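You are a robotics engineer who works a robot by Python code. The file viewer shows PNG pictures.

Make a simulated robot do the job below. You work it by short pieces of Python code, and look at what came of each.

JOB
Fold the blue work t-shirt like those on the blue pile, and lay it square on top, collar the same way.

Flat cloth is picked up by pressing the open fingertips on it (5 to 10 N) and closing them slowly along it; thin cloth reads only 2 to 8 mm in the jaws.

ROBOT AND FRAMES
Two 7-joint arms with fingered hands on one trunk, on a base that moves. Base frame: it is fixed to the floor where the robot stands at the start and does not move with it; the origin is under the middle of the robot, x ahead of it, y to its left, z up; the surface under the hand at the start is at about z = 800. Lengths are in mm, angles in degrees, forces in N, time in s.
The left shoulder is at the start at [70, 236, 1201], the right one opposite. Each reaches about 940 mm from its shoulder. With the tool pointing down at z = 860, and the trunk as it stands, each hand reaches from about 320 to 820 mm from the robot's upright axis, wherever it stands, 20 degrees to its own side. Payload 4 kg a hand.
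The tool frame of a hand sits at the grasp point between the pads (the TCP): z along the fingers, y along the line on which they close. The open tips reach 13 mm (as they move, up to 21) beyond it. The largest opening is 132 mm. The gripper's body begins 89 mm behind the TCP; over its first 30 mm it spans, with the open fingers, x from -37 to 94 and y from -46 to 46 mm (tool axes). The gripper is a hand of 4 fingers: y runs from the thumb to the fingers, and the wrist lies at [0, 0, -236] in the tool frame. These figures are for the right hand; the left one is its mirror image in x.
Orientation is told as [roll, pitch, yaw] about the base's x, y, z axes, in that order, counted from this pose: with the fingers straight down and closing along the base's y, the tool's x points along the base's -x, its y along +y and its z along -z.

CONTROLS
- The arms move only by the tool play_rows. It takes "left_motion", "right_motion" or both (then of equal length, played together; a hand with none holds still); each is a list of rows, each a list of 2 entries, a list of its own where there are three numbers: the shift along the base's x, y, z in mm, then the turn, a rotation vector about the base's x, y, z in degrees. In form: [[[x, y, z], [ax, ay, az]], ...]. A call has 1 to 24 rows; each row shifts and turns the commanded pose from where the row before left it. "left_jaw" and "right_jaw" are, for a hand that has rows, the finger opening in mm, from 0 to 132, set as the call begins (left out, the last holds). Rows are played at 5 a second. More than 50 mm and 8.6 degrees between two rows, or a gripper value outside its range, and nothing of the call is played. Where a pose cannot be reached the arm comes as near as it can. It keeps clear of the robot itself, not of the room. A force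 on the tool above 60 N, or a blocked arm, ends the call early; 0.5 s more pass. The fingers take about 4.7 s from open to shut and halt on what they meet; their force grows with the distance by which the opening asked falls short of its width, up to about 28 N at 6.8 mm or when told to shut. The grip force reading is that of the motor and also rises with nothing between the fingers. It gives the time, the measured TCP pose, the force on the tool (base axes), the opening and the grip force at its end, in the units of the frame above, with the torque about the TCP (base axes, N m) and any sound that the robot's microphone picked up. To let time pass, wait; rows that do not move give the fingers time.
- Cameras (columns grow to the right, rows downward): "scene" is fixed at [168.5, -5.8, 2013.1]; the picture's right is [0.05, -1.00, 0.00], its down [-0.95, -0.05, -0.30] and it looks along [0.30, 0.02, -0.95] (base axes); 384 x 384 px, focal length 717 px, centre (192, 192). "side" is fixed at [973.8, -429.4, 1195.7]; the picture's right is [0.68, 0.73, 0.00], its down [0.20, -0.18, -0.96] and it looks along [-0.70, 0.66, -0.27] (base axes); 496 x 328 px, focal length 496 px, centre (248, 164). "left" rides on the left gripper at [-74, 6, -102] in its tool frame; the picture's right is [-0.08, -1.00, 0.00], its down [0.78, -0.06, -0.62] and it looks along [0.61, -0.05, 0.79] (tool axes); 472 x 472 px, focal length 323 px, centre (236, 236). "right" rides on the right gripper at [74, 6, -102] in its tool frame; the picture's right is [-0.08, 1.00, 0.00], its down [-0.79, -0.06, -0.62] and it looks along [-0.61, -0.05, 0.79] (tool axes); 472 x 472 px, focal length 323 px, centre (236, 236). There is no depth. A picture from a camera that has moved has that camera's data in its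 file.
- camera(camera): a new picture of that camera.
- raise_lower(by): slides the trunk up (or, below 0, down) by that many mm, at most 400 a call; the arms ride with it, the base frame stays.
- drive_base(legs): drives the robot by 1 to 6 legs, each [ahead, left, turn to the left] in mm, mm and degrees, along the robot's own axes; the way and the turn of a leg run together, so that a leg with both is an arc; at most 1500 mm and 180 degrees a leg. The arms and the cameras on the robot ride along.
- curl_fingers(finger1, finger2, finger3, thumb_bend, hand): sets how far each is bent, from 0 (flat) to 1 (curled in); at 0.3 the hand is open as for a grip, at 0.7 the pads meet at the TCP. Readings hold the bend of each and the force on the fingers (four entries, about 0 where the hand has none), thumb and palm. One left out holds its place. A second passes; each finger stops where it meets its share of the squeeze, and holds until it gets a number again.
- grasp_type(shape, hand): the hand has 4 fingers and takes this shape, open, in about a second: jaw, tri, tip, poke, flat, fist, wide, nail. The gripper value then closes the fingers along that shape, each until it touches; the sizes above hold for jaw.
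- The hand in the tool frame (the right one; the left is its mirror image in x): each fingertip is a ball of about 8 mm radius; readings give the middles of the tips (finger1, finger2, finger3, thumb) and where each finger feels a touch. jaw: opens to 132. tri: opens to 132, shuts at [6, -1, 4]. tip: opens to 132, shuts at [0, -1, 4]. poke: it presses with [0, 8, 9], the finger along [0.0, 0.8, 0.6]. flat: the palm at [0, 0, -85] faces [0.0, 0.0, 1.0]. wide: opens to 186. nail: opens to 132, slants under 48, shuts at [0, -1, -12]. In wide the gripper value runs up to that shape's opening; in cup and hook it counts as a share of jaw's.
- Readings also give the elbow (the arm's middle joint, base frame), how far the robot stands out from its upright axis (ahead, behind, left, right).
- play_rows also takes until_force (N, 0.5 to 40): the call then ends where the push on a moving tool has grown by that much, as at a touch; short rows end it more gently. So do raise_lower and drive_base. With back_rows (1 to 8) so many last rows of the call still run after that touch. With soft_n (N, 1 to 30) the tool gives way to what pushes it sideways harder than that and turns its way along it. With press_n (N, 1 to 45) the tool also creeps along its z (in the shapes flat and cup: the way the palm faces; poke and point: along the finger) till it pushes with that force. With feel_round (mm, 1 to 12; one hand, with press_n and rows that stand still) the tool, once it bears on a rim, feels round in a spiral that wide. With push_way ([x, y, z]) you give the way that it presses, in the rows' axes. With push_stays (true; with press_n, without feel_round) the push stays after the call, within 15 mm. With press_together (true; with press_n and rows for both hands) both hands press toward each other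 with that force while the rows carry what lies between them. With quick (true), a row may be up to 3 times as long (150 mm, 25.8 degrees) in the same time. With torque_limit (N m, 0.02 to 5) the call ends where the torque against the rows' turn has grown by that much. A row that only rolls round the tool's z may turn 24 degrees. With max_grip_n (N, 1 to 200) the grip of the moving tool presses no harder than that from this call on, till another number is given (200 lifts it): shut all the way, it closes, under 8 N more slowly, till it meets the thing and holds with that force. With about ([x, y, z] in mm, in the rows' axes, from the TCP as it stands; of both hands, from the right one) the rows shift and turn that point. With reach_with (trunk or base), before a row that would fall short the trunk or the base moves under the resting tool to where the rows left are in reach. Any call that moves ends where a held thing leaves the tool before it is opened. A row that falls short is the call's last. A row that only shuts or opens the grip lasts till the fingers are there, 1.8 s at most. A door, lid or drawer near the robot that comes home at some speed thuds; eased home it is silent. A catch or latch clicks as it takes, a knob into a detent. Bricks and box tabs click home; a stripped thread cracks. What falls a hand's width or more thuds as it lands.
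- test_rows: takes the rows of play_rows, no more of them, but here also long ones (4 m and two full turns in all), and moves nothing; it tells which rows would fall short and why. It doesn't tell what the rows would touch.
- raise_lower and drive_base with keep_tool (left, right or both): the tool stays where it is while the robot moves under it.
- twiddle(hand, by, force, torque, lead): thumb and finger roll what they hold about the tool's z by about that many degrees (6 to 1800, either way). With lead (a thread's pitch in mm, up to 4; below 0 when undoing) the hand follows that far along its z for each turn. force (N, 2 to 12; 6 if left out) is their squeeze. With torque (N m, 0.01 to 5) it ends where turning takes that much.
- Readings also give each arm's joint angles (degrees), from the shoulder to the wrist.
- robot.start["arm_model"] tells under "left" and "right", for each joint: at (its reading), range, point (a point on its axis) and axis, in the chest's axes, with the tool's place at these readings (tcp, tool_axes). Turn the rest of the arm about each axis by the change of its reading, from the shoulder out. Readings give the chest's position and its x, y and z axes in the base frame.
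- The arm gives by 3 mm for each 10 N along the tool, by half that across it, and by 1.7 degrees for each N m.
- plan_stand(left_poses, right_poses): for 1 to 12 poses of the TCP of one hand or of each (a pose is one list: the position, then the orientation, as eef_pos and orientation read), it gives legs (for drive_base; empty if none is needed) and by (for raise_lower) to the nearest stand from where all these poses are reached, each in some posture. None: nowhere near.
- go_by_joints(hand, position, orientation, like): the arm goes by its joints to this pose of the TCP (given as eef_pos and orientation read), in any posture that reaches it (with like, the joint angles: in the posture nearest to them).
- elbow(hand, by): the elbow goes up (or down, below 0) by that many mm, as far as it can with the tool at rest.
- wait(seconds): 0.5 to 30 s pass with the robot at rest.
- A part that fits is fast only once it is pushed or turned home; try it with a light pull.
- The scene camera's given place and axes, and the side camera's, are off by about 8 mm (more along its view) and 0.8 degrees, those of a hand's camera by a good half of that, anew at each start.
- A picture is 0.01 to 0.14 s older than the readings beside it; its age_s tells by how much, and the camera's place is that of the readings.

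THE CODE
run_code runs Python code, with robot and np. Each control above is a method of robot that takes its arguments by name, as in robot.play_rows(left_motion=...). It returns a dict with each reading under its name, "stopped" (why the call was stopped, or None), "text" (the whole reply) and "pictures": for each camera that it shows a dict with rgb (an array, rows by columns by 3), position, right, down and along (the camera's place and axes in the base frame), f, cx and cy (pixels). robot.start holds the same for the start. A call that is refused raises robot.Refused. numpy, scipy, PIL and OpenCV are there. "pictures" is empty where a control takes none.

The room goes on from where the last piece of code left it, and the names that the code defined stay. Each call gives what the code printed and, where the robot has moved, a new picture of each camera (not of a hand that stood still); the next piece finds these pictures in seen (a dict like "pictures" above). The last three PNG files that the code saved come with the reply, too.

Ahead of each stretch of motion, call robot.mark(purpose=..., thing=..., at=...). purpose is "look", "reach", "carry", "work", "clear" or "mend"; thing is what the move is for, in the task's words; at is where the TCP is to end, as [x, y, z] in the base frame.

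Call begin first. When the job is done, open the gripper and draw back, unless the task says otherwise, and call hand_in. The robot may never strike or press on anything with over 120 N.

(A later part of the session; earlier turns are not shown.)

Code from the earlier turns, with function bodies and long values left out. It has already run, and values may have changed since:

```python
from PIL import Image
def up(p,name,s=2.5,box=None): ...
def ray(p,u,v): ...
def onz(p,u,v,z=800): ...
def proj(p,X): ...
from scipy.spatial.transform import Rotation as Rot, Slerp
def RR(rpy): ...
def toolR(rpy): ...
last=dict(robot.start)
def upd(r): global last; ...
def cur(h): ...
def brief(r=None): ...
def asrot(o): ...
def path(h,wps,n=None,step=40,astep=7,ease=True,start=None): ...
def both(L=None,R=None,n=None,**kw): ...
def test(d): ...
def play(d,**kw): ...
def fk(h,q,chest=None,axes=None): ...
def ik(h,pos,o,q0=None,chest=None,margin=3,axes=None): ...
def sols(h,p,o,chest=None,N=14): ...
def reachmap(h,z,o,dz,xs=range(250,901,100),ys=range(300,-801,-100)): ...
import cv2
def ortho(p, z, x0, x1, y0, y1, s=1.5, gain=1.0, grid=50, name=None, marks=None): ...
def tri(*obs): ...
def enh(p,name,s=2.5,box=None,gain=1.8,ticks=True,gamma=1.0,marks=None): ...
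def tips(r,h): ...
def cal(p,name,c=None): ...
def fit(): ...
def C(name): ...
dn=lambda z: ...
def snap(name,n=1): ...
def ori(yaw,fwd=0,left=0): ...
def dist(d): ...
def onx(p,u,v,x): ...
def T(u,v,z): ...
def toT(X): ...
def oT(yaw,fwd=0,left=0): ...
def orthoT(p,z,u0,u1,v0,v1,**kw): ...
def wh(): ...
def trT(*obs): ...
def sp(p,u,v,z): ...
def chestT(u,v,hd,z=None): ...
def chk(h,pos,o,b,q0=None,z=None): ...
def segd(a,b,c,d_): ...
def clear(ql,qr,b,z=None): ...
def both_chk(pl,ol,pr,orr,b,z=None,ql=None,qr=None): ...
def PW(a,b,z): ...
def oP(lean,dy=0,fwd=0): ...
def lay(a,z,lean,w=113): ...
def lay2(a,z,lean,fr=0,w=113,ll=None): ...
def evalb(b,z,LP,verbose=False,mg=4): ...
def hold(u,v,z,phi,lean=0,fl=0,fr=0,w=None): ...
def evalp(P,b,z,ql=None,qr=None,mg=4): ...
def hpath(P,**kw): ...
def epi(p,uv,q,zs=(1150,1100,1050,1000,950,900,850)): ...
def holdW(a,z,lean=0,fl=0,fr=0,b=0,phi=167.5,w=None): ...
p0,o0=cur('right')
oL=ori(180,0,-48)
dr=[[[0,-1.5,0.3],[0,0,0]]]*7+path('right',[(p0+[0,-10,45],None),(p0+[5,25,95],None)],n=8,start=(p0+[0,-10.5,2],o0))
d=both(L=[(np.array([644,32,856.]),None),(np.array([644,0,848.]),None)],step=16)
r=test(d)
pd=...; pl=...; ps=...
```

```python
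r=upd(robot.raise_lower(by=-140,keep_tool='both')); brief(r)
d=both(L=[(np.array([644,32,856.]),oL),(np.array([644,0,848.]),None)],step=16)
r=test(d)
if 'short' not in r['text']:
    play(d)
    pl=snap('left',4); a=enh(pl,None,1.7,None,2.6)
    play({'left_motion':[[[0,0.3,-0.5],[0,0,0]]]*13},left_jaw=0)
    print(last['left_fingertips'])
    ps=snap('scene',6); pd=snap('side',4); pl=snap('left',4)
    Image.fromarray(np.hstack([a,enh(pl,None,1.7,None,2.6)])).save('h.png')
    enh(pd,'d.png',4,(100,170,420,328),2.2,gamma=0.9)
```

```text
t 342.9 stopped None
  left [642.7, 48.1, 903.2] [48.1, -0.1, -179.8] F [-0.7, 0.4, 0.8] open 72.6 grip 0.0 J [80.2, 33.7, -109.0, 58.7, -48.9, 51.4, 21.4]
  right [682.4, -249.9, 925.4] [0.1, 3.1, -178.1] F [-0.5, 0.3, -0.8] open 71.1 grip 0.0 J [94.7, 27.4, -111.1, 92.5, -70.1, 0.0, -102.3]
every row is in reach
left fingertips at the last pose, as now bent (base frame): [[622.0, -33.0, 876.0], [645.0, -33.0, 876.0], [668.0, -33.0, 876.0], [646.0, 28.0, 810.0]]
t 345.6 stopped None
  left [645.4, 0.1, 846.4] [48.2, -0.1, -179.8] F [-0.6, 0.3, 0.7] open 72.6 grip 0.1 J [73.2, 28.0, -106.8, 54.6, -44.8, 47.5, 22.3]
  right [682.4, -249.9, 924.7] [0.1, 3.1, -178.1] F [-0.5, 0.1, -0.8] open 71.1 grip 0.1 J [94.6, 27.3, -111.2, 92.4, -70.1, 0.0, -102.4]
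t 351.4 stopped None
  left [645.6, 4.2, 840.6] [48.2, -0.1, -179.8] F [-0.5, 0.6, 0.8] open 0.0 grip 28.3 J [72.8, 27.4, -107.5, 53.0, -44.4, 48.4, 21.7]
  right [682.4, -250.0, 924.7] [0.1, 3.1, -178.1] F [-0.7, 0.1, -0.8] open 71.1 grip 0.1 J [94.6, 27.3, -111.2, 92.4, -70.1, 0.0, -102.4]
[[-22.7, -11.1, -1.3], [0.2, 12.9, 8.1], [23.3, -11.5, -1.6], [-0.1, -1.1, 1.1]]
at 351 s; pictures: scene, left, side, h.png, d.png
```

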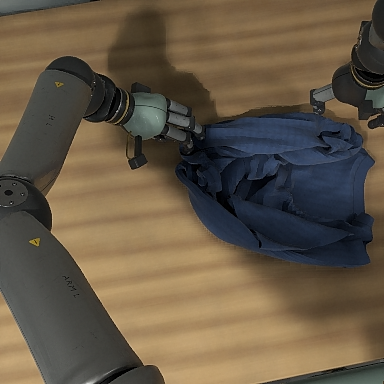

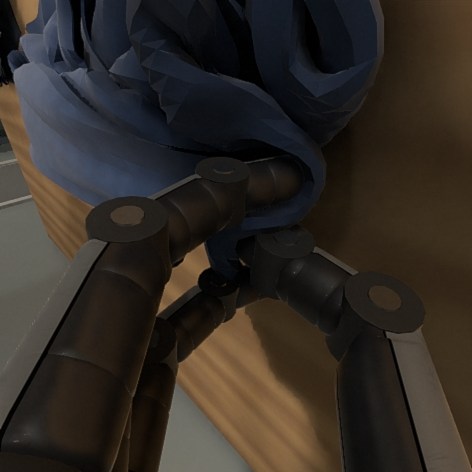

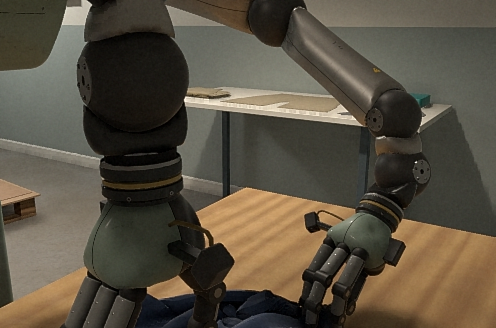

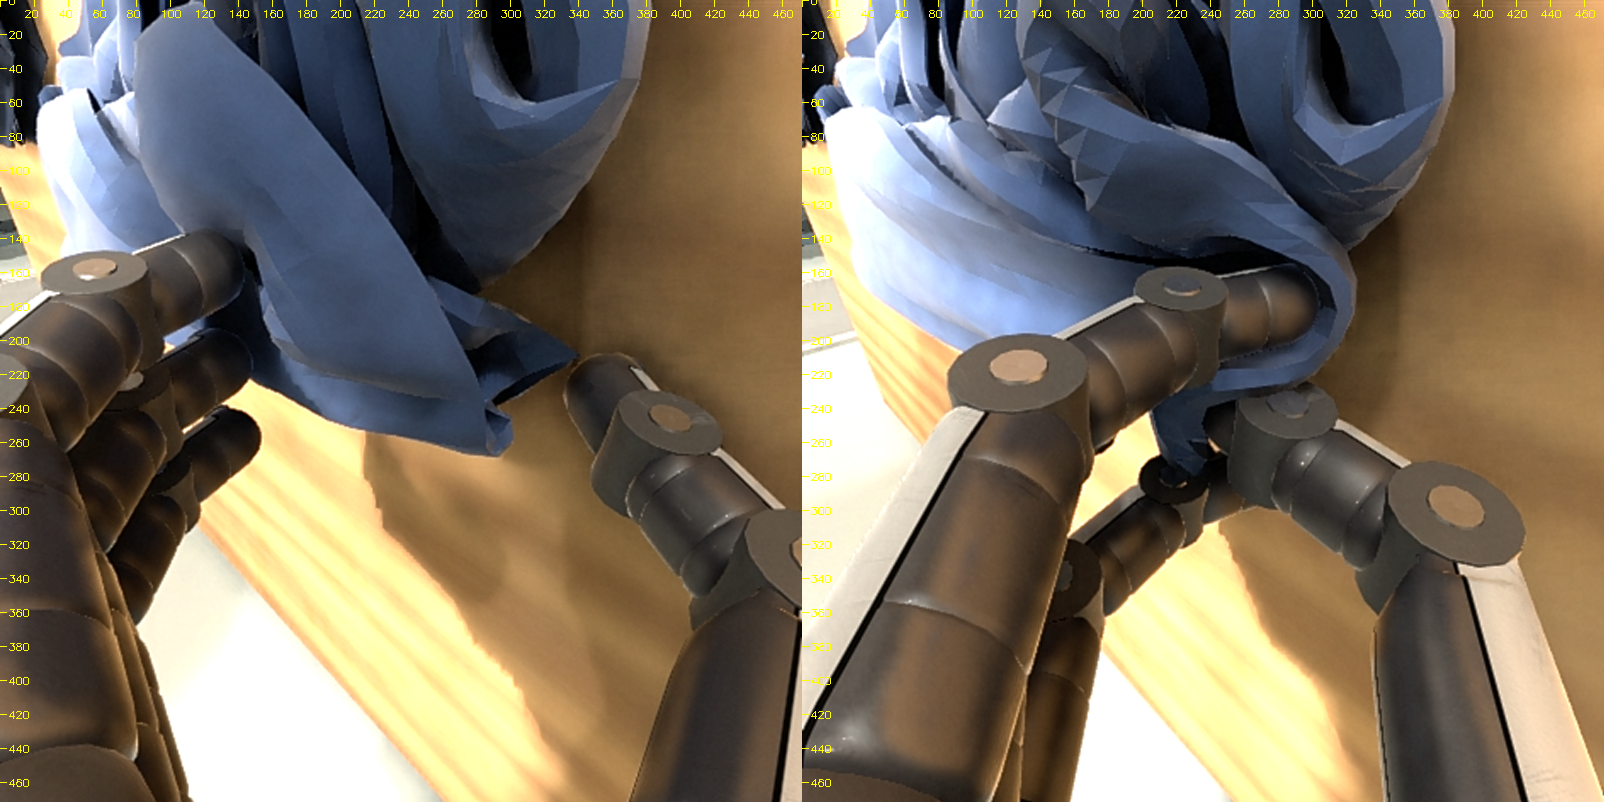

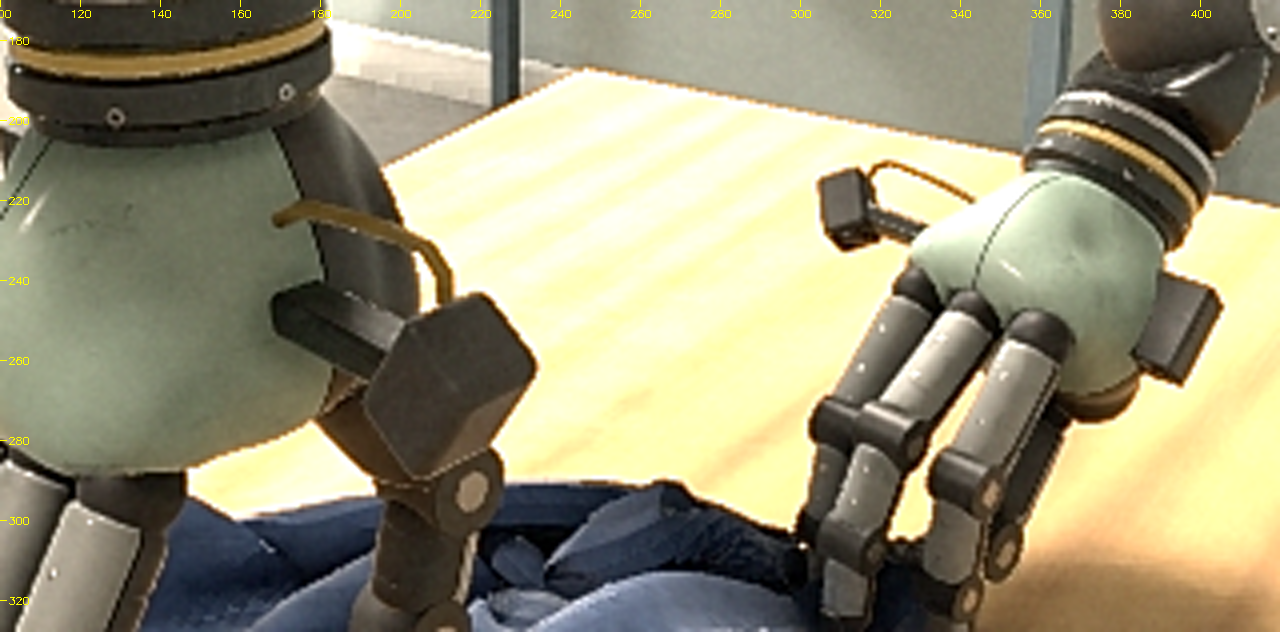

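```python
robot.mark(purpose="mend", thing="blue work t-shirt (draw the hem half out)", at=[455,290,870])
def oW(yaw,lean,fwd=0): return Rot.from_euler('z',yaw,degrees=True)*ori(0,fwd,lean)   # lean>0: tips toward the finger side
print((oW(180,48)*oL.inv()).magnitude())
d=both(L=[(np.array([615,50,900.]),oW(188,48)),(np.array([530,160,925.]),oW(205,46)),(np.array([470,250,895.]),oW(218,45)),(np.array([452,290,868.]),oW(222,45))],step=28)
r=test(d)
if 'short' not in r['text']:
    play(d)
    ps=snap('scene',10); pd=snap('side',4); pl=snap('left',4)
    ortho(ps,820,330,850,-350,360,s=1.8,gain=1.7,name='s.png')
    enh(pd,'d.png',3,(100,130,496,328),2.2,gamma=0.9)
```

```text
9.962174560774364e-17
every row is in reach
left fingertips at the last pose, as now bent (base frame): [[429.0, 281.0, 860.0], [462.0, 279.0, 871.0], [462.0, 313.0, 860.0], [451.0, 290.0, 865.0]]
t 355.7 stopped None
  left [451.7, 290.2, 867.5] [44.6, 0.4, -138.5] F [-0.7, 0.3, 0.2] open 0.0 grip 27.7 J [56.2, 82.8, -92.4, 87.7, -27.4, 34.4, 38.6]
  right [681.9, -249.3, 924.7] [0.1, 3.1, -178.1] F [-0.6, 0.1, -0.8] open 71.1 grip 0.0 J [94.5, 27.3, -111.2, 92.1, -70.0, 0.1, -102.6]
at 356 s; pictures: scene, left, side, s.png, d.png
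```

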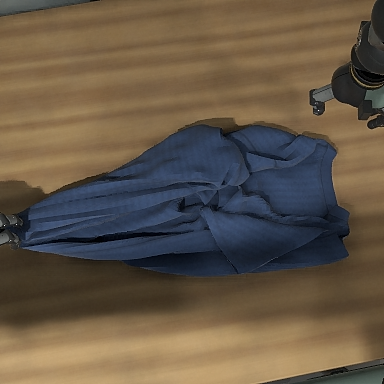

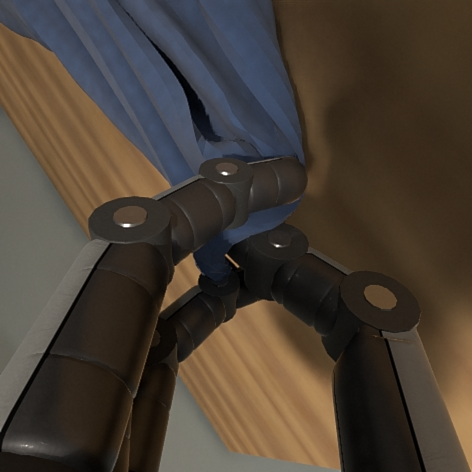

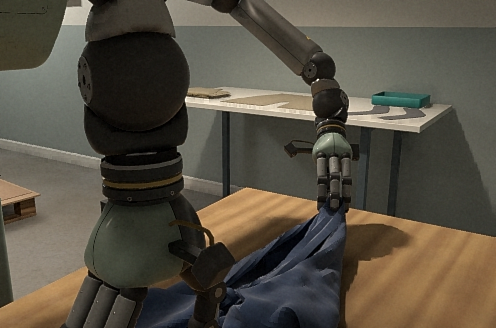

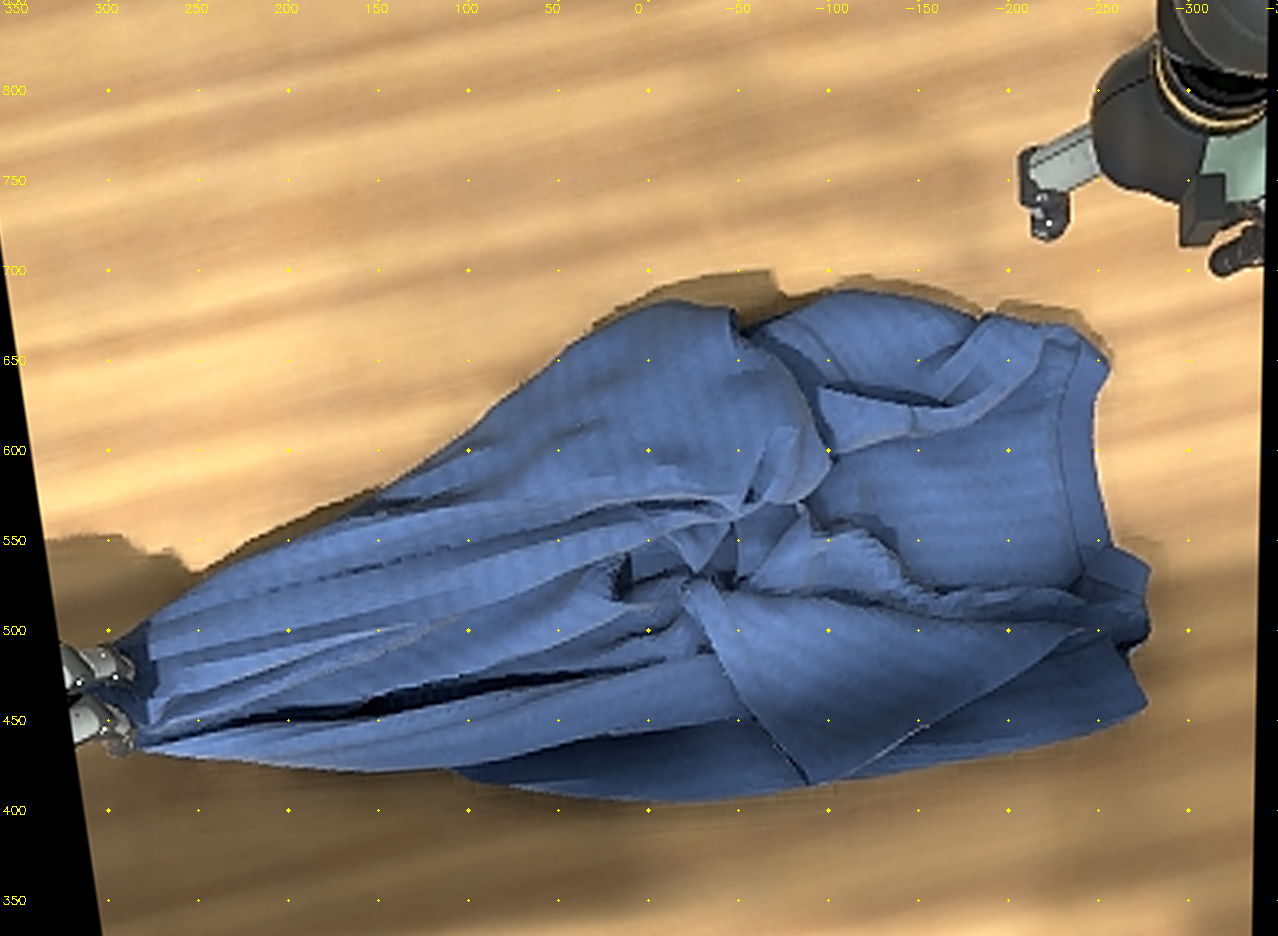

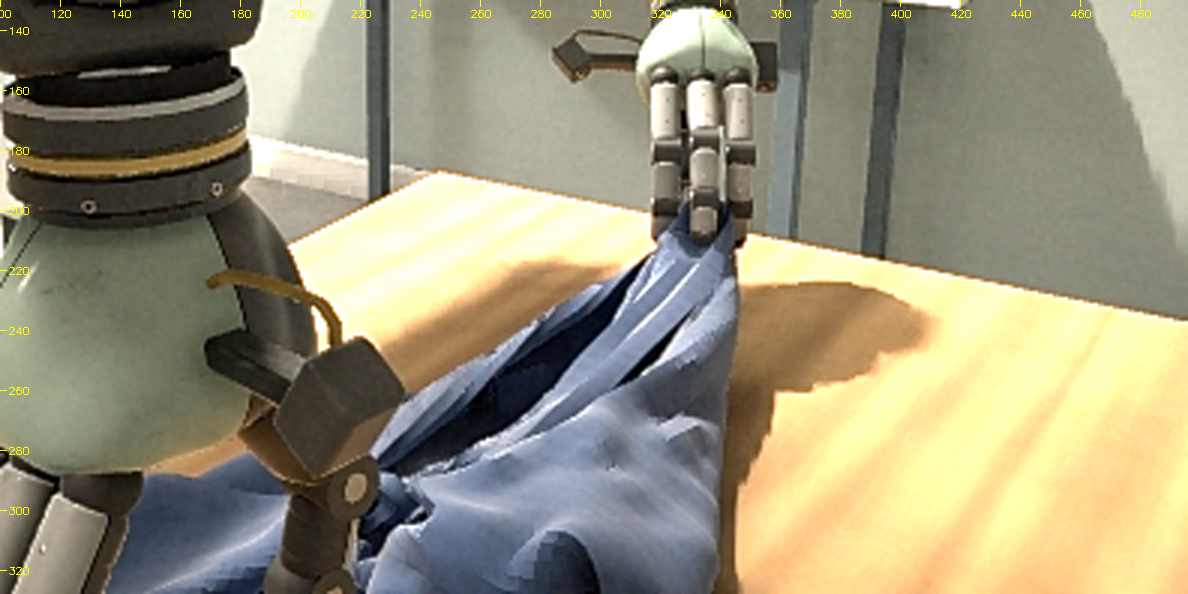

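```python
ps=snap('scene',24); pr=snap('right',8); pl=snap('left',8)
def sharp(a,k=1.2,s=4):
    b=cv2.GaussianBlur(a,(0,0),s); return np.clip(a.astype(float)*(1+k)-k*b,0,255).astype(np.uint8)
Image.fromarray(sharp(enh(ps,None,7,(130,110,360,285),2.2,gamma=1.0),1.0,6)).save('s.png')
Image.fromarray(sharp(enh(pr,None,3.5,(0,60,330,400),2.4),0.6,4)).save('r.png')
Image.fromarray(sharp(enh(pl,None,3.5,(0,0,360,300),3.0),0.6,4)).save('l.png')
```

```text
at 356 s; pictures: s.png, r.png, l.png
```

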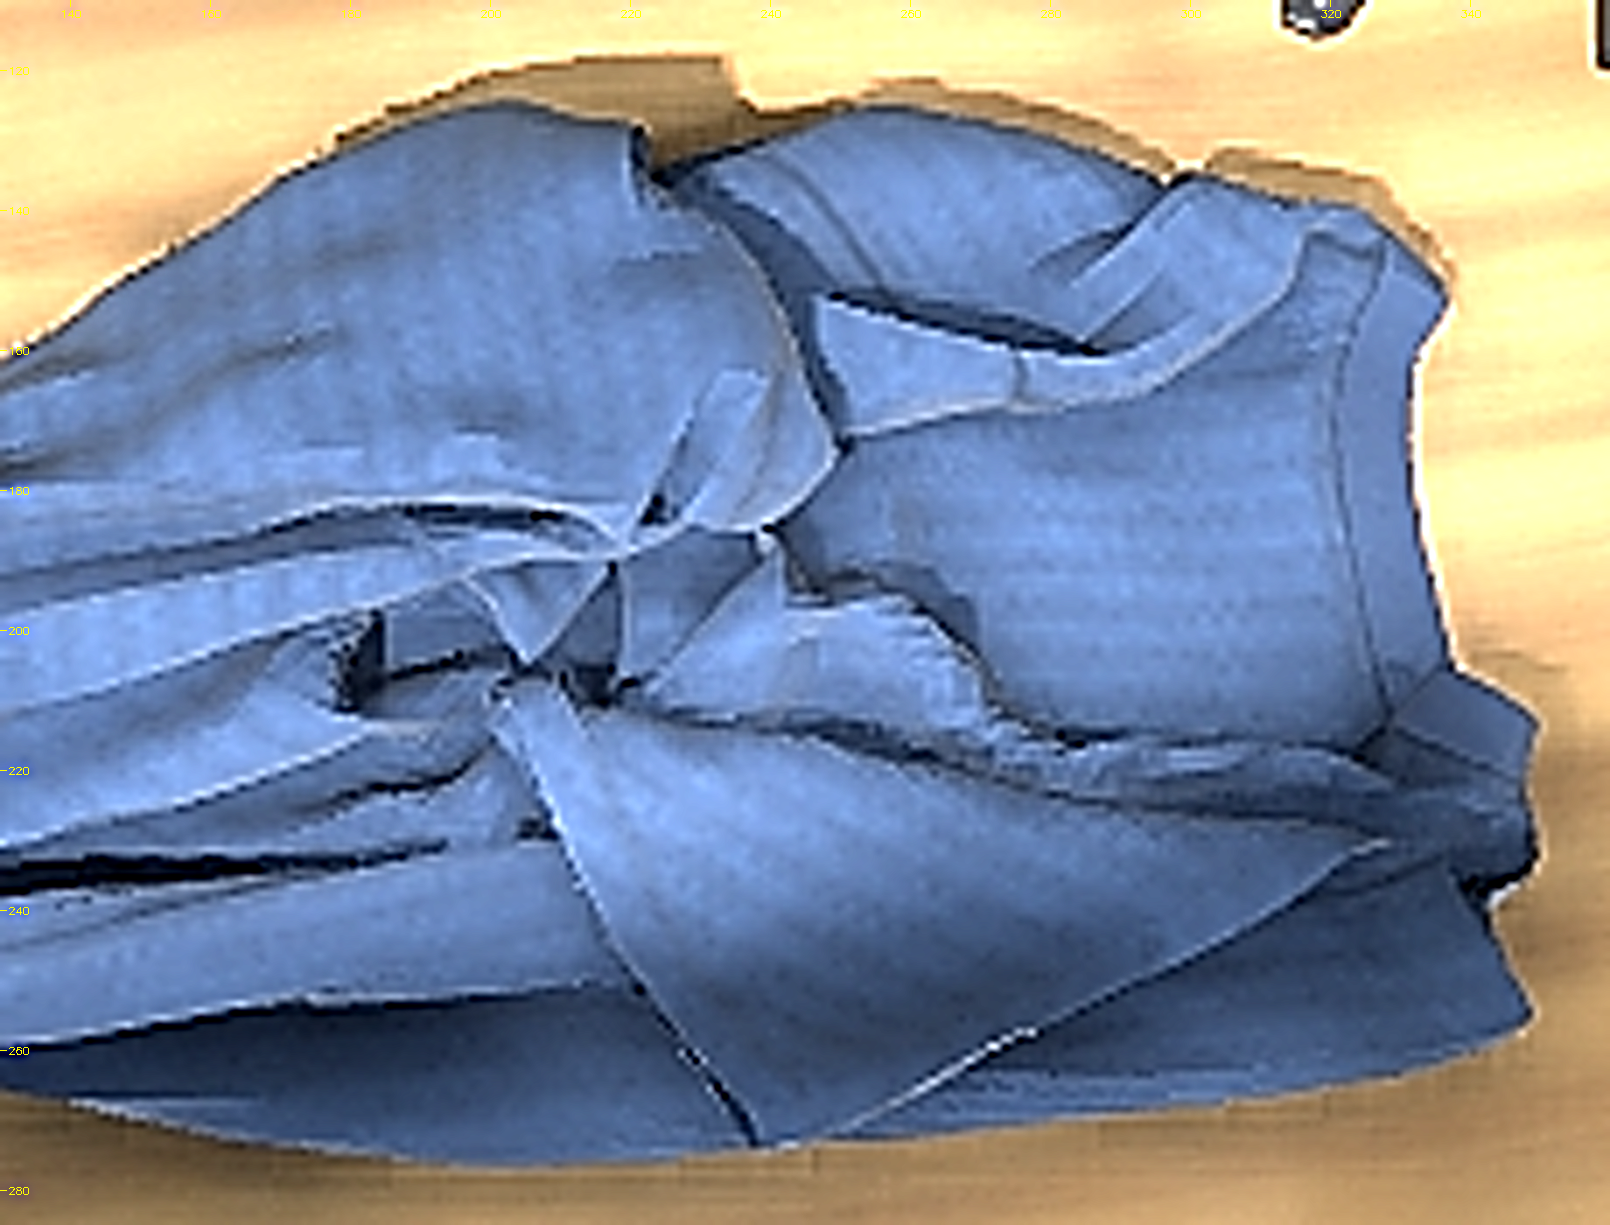

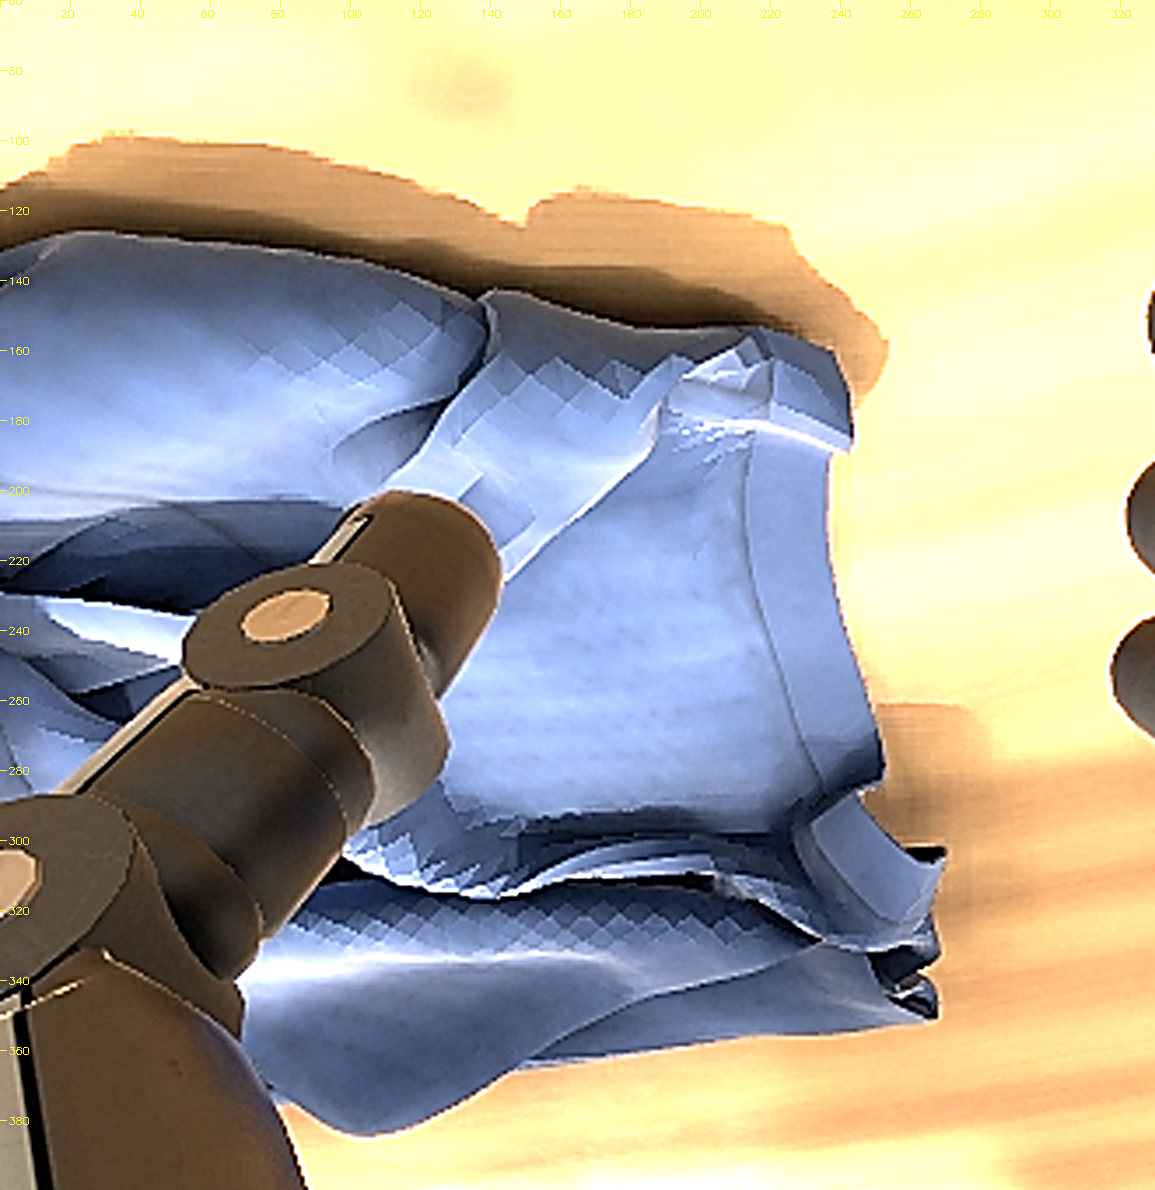

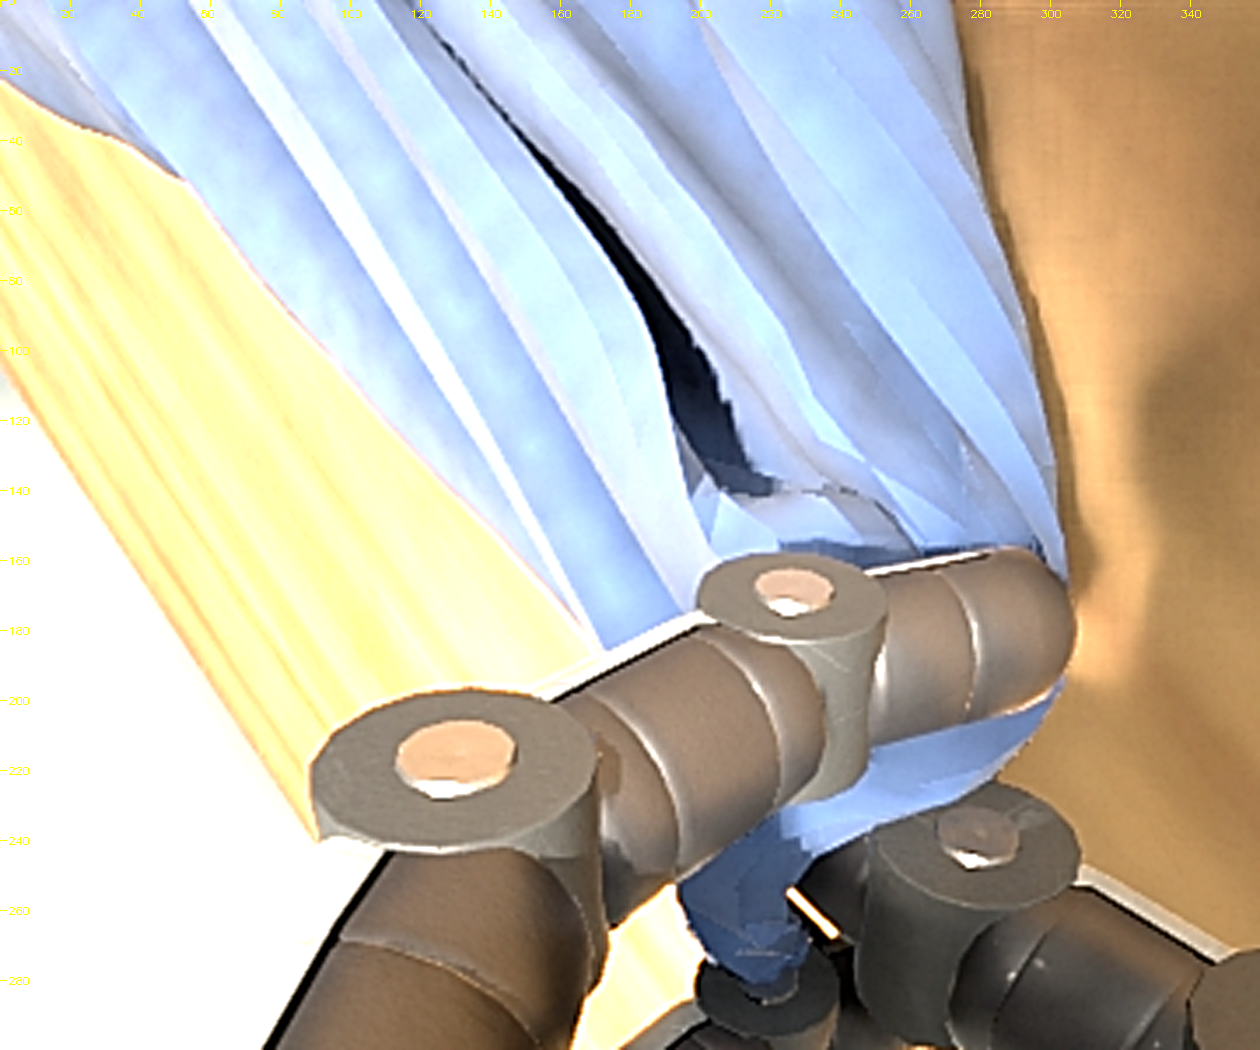

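```python
robot.mark(purpose="mend", thing="blue work t-shirt (take the other hem corner)", at=[665,-45,850])
d=both(R=[(np.array([690,-170,940.]),oW(180,-5,3)),(np.array([690,-75,935.]),oW(180,-15,0))],step=36)
r=test(d)
if 'short' not in r['text']:
    play(d,right_jaw=84)
    pr=snap('right',8); pd=snap('side',4)
    Image.fromarray(sharp(enh(pr,None,3,(0,0,472,400),2.2),0.6,4)).save('r.png')
    enh(pd,'d.png',3,(100,130,496,328),2.2,gamma=0.9)
```

```text
every row is in reach
right fingertips at the last pose, as now bent (base frame): [[714.0, -116.0, 918.0], [691.0, -116.0, 919.0], [668.0, -116.0, 919.0], [691.0, -31.0, 943.0]]
t 357.7 stopped None
  left [451.9, 289.9, 867.6] [44.6, 0.4, -138.5] F [-0.8, 0.0, 0.1] open 0.0 grip 28.5 J [56.3, 82.9, -92.4, 87.9, -27.4, 34.3, 38.6]
  right [690.3, -75.3, 934.4] [-14.8, 0.1, 179.8] F [-0.3, 0.3, -0.6] open 81.3 grip 0.0 J [89.3, 12.1, -104.1, 72.9, -61.5, 6.7, -102.7]
at 358 s; pictures: scene, right, side, r.png, d.png
```

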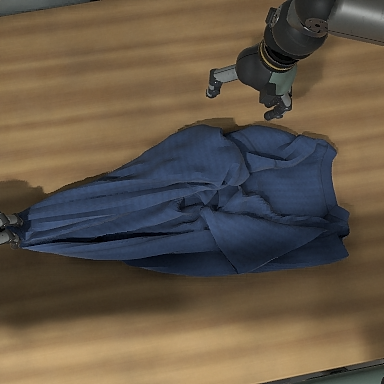

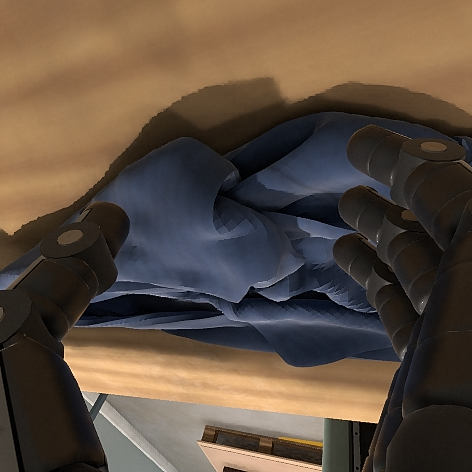

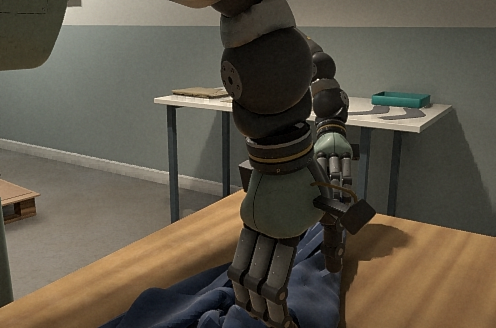

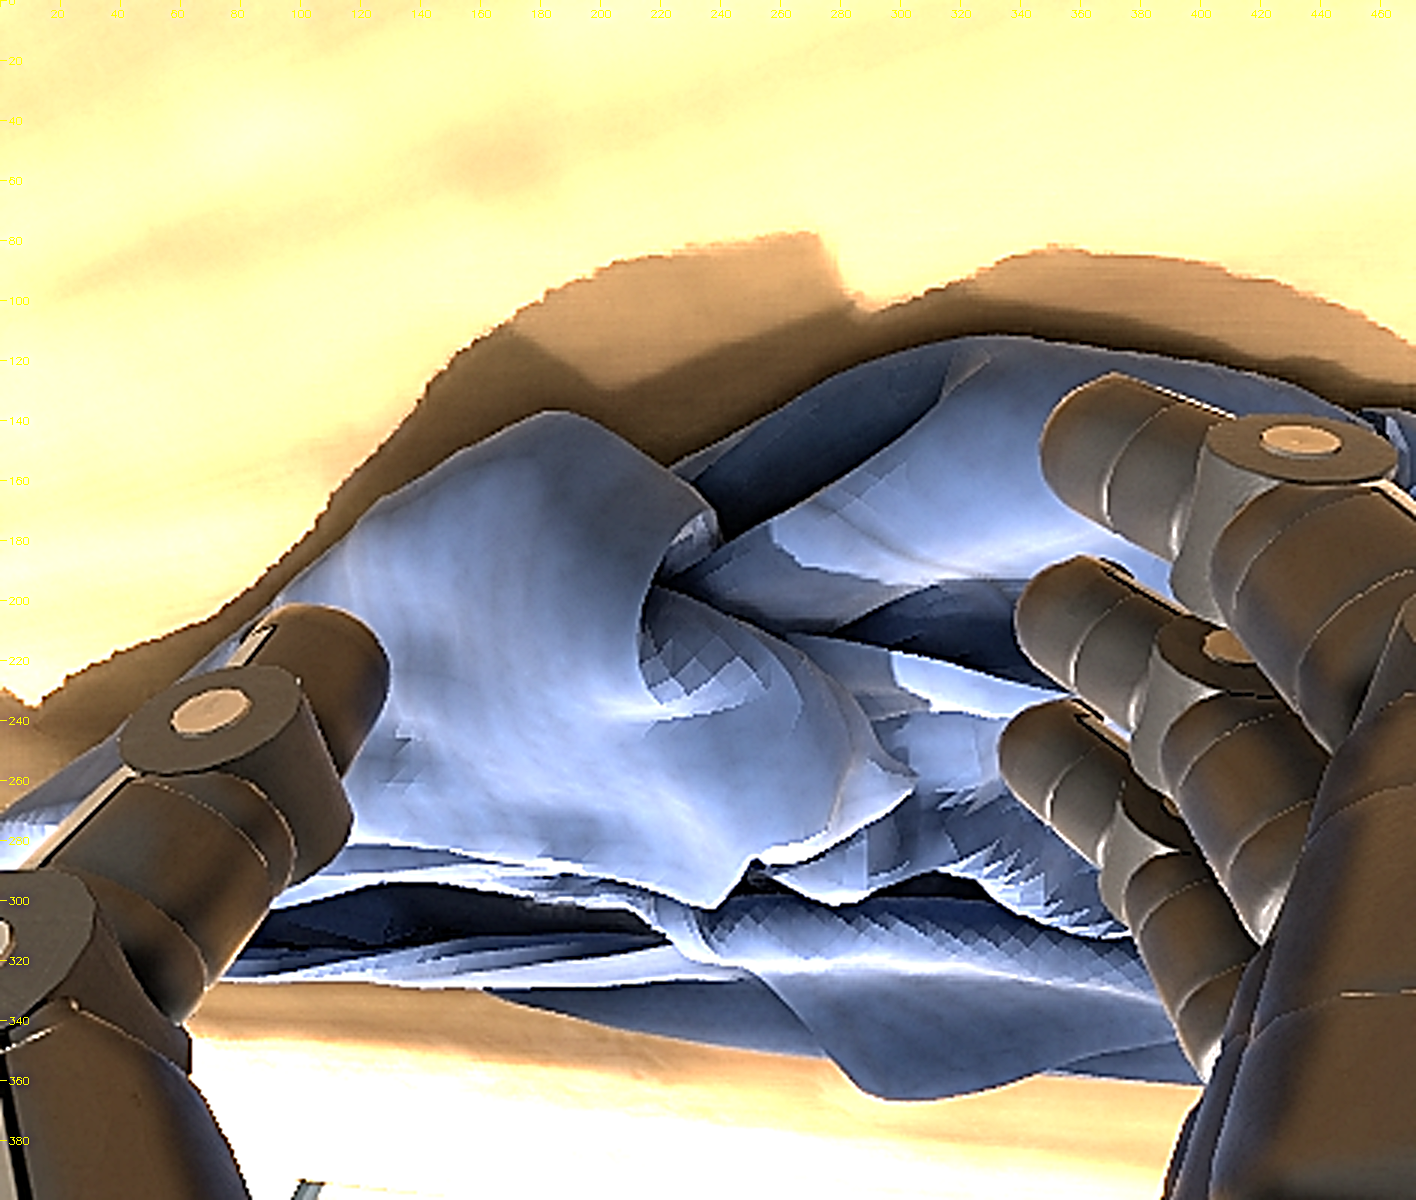

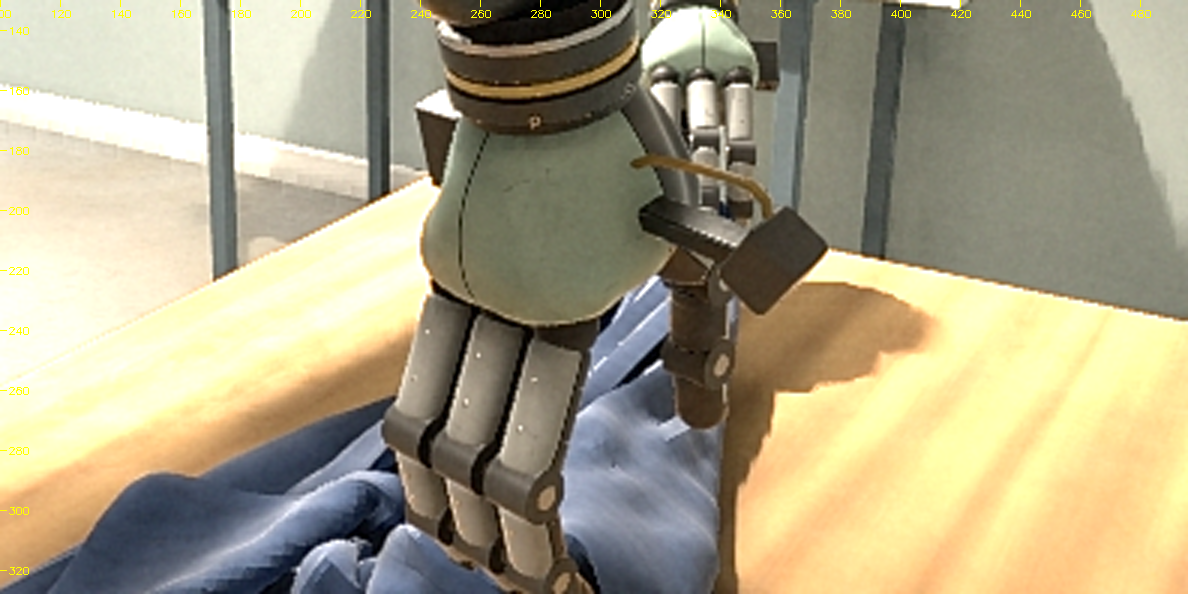

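```python
ps=snap('scene',16)
print('corner',tri((ps,250,174),(pr,303.5,261)))
print('kink',tri((ps,219,188.5),(pr,236,302)),tri((ps,229,185),(pr,249,286)))
print('curl',tri((ps,222,128),(pr,232,168)))
print('sleeve tip',tri((ps,246,152),(pr,296,217)))
print('edge',tri((ps,243,158),(pr,280,232)))
Image.fromarray(sharp(enh(pr,None,7,(190,170,370,320),2.0),0.6,6)).save('r.png')
Image.fromarray(sharp(enh(ps,None,12,(190,120,300,215),2.0),0.8,10)).save('s.png')
```

```text
corner (array([589. , -98.9, 836. ]), [2.1, 2.1])
kink (array([552. , -45.7, 856.7]), [2.0, 2.0]) (array([563.4, -59.3, 847.6]), [5.6, 5.6])
curl (array([669.9, -47.2, 841.7]), [0.2, 0.2])
sleeve tip (array([630. , -90.9, 835.2]), [1.4, 1.4])
edge (array([617.5, -82.9, 839.1]), [4.4, 4.4])
at 358 s; pictures: r.png, s.png
```

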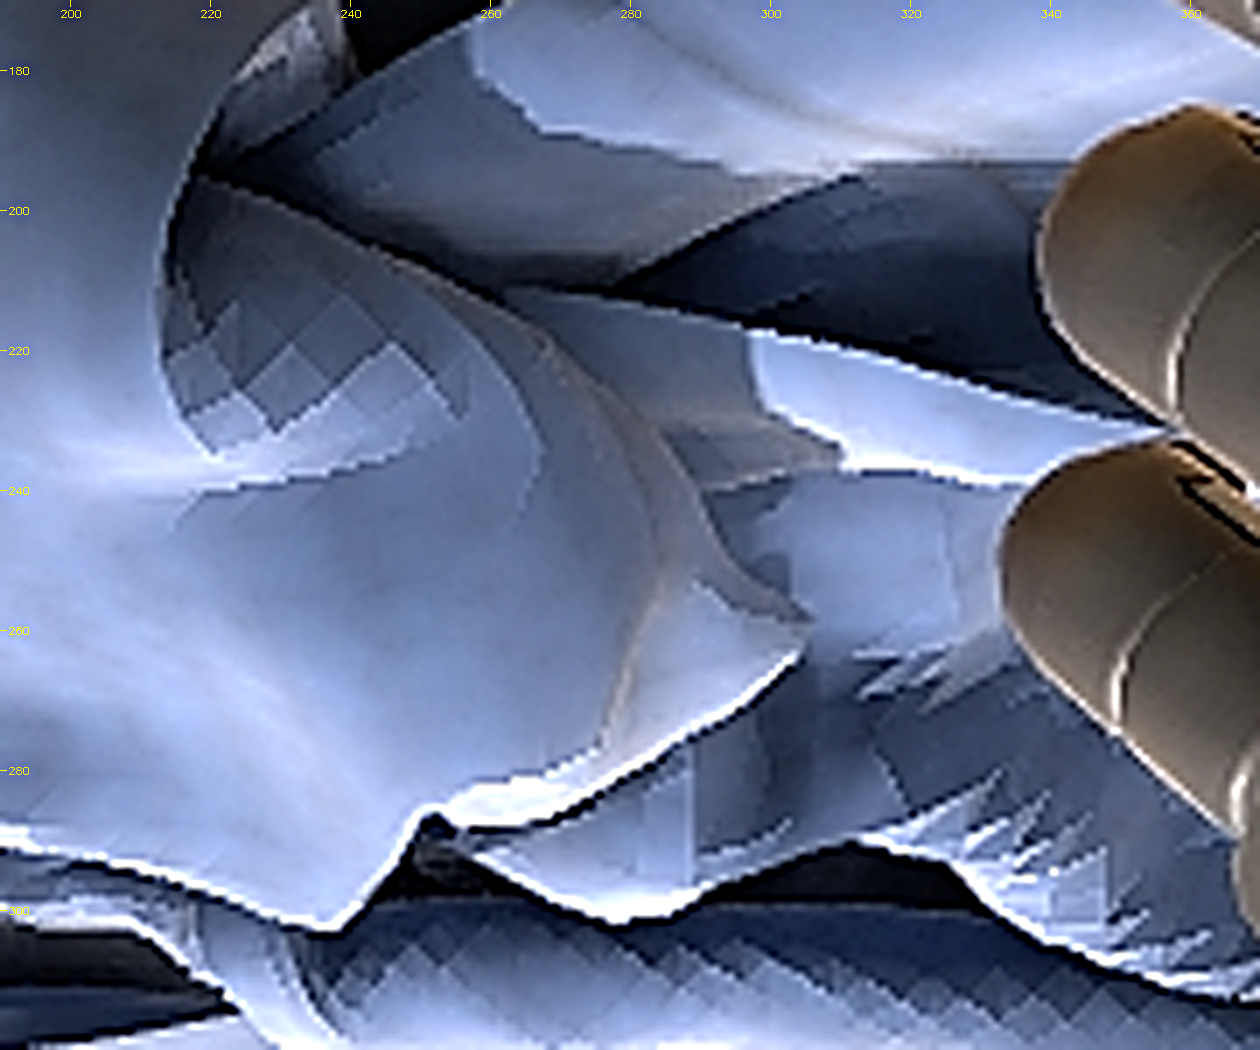

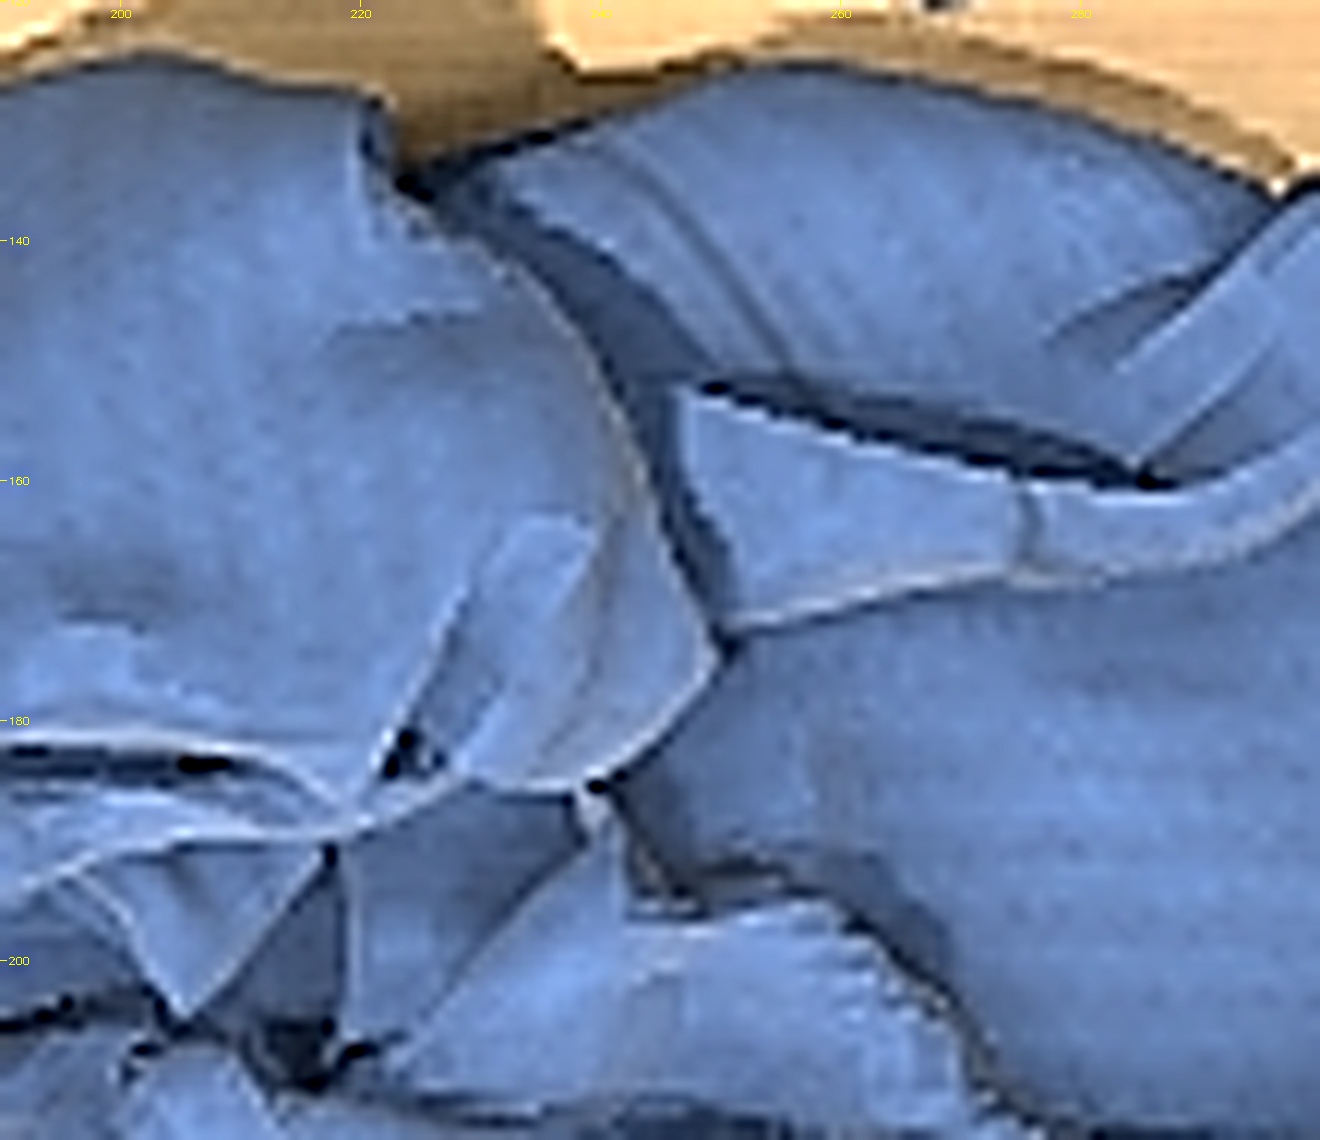

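```python
oR=oW(-5,45)
def oTip(yaw,head,lean): # vertical hand at this yaw, then tilted so the tips point to the heading
    ax=np.array([np.sin(np.radians(head)),-np.cos(np.radians(head)),0])
    return Rot.from_rotvec(ax*lean,degrees=True)*ori(yaw)
print((oTip(-5,85,45)*oR.inv()).magnitude())
d=both(R=[(np.array([650,-100,945.]),oTip(120,85,22)),(np.array([605,-122,935.]),oTip(55,85,32)),(np.array([578,-118,888.]),oR)],step=36,astep=8)
print(len(d['right_motion']))
r=test(d)
if 'short' not in r['text']:
    play(d,right_jaw=50)
    pr=snap('right',8); pd=snap('side',4)
    Image.fromarray(sharp(enh(pr,None,3,(0,0,472,400),2.2,marks=[(589,-99,836),(581,-70,841),(552,-46,857)]),0.6,4)).save('r.png')
    enh(pd,'d.png',3,(100,130,496,328),2.2,gamma=0.9)
```

```text
1.135092880802841e-16
26
every row is in reach
right fingertips at the last pose, as now bent (base frame): [[559.0, -77.0, 920.0], [582.0, -81.0, 920.0], [605.0, -83.0, 920.0], [576.0, -152.0, 850.0]]
t 363.8 stopped None
  left [451.9, 290.3, 867.4] [44.6, 0.4, -138.5] F [-0.6, -0.1, 0.5] open 0.0 grip 28.2 J [63.6, 82.9, -100.5, 88.0, -26.1, 34.8, 39.6]
  right [578.0, -117.8, 888.2] [44.8, -0.1, -5.0] F [-0.2, 0.7, -0.3] open 49.8 grip 0.0 J [43.9, 42.4, -68.6, 109.0, -42.3, -17.3, 57.8]
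at 364 s; pictures: scene, right, side, r.png, d.png
```

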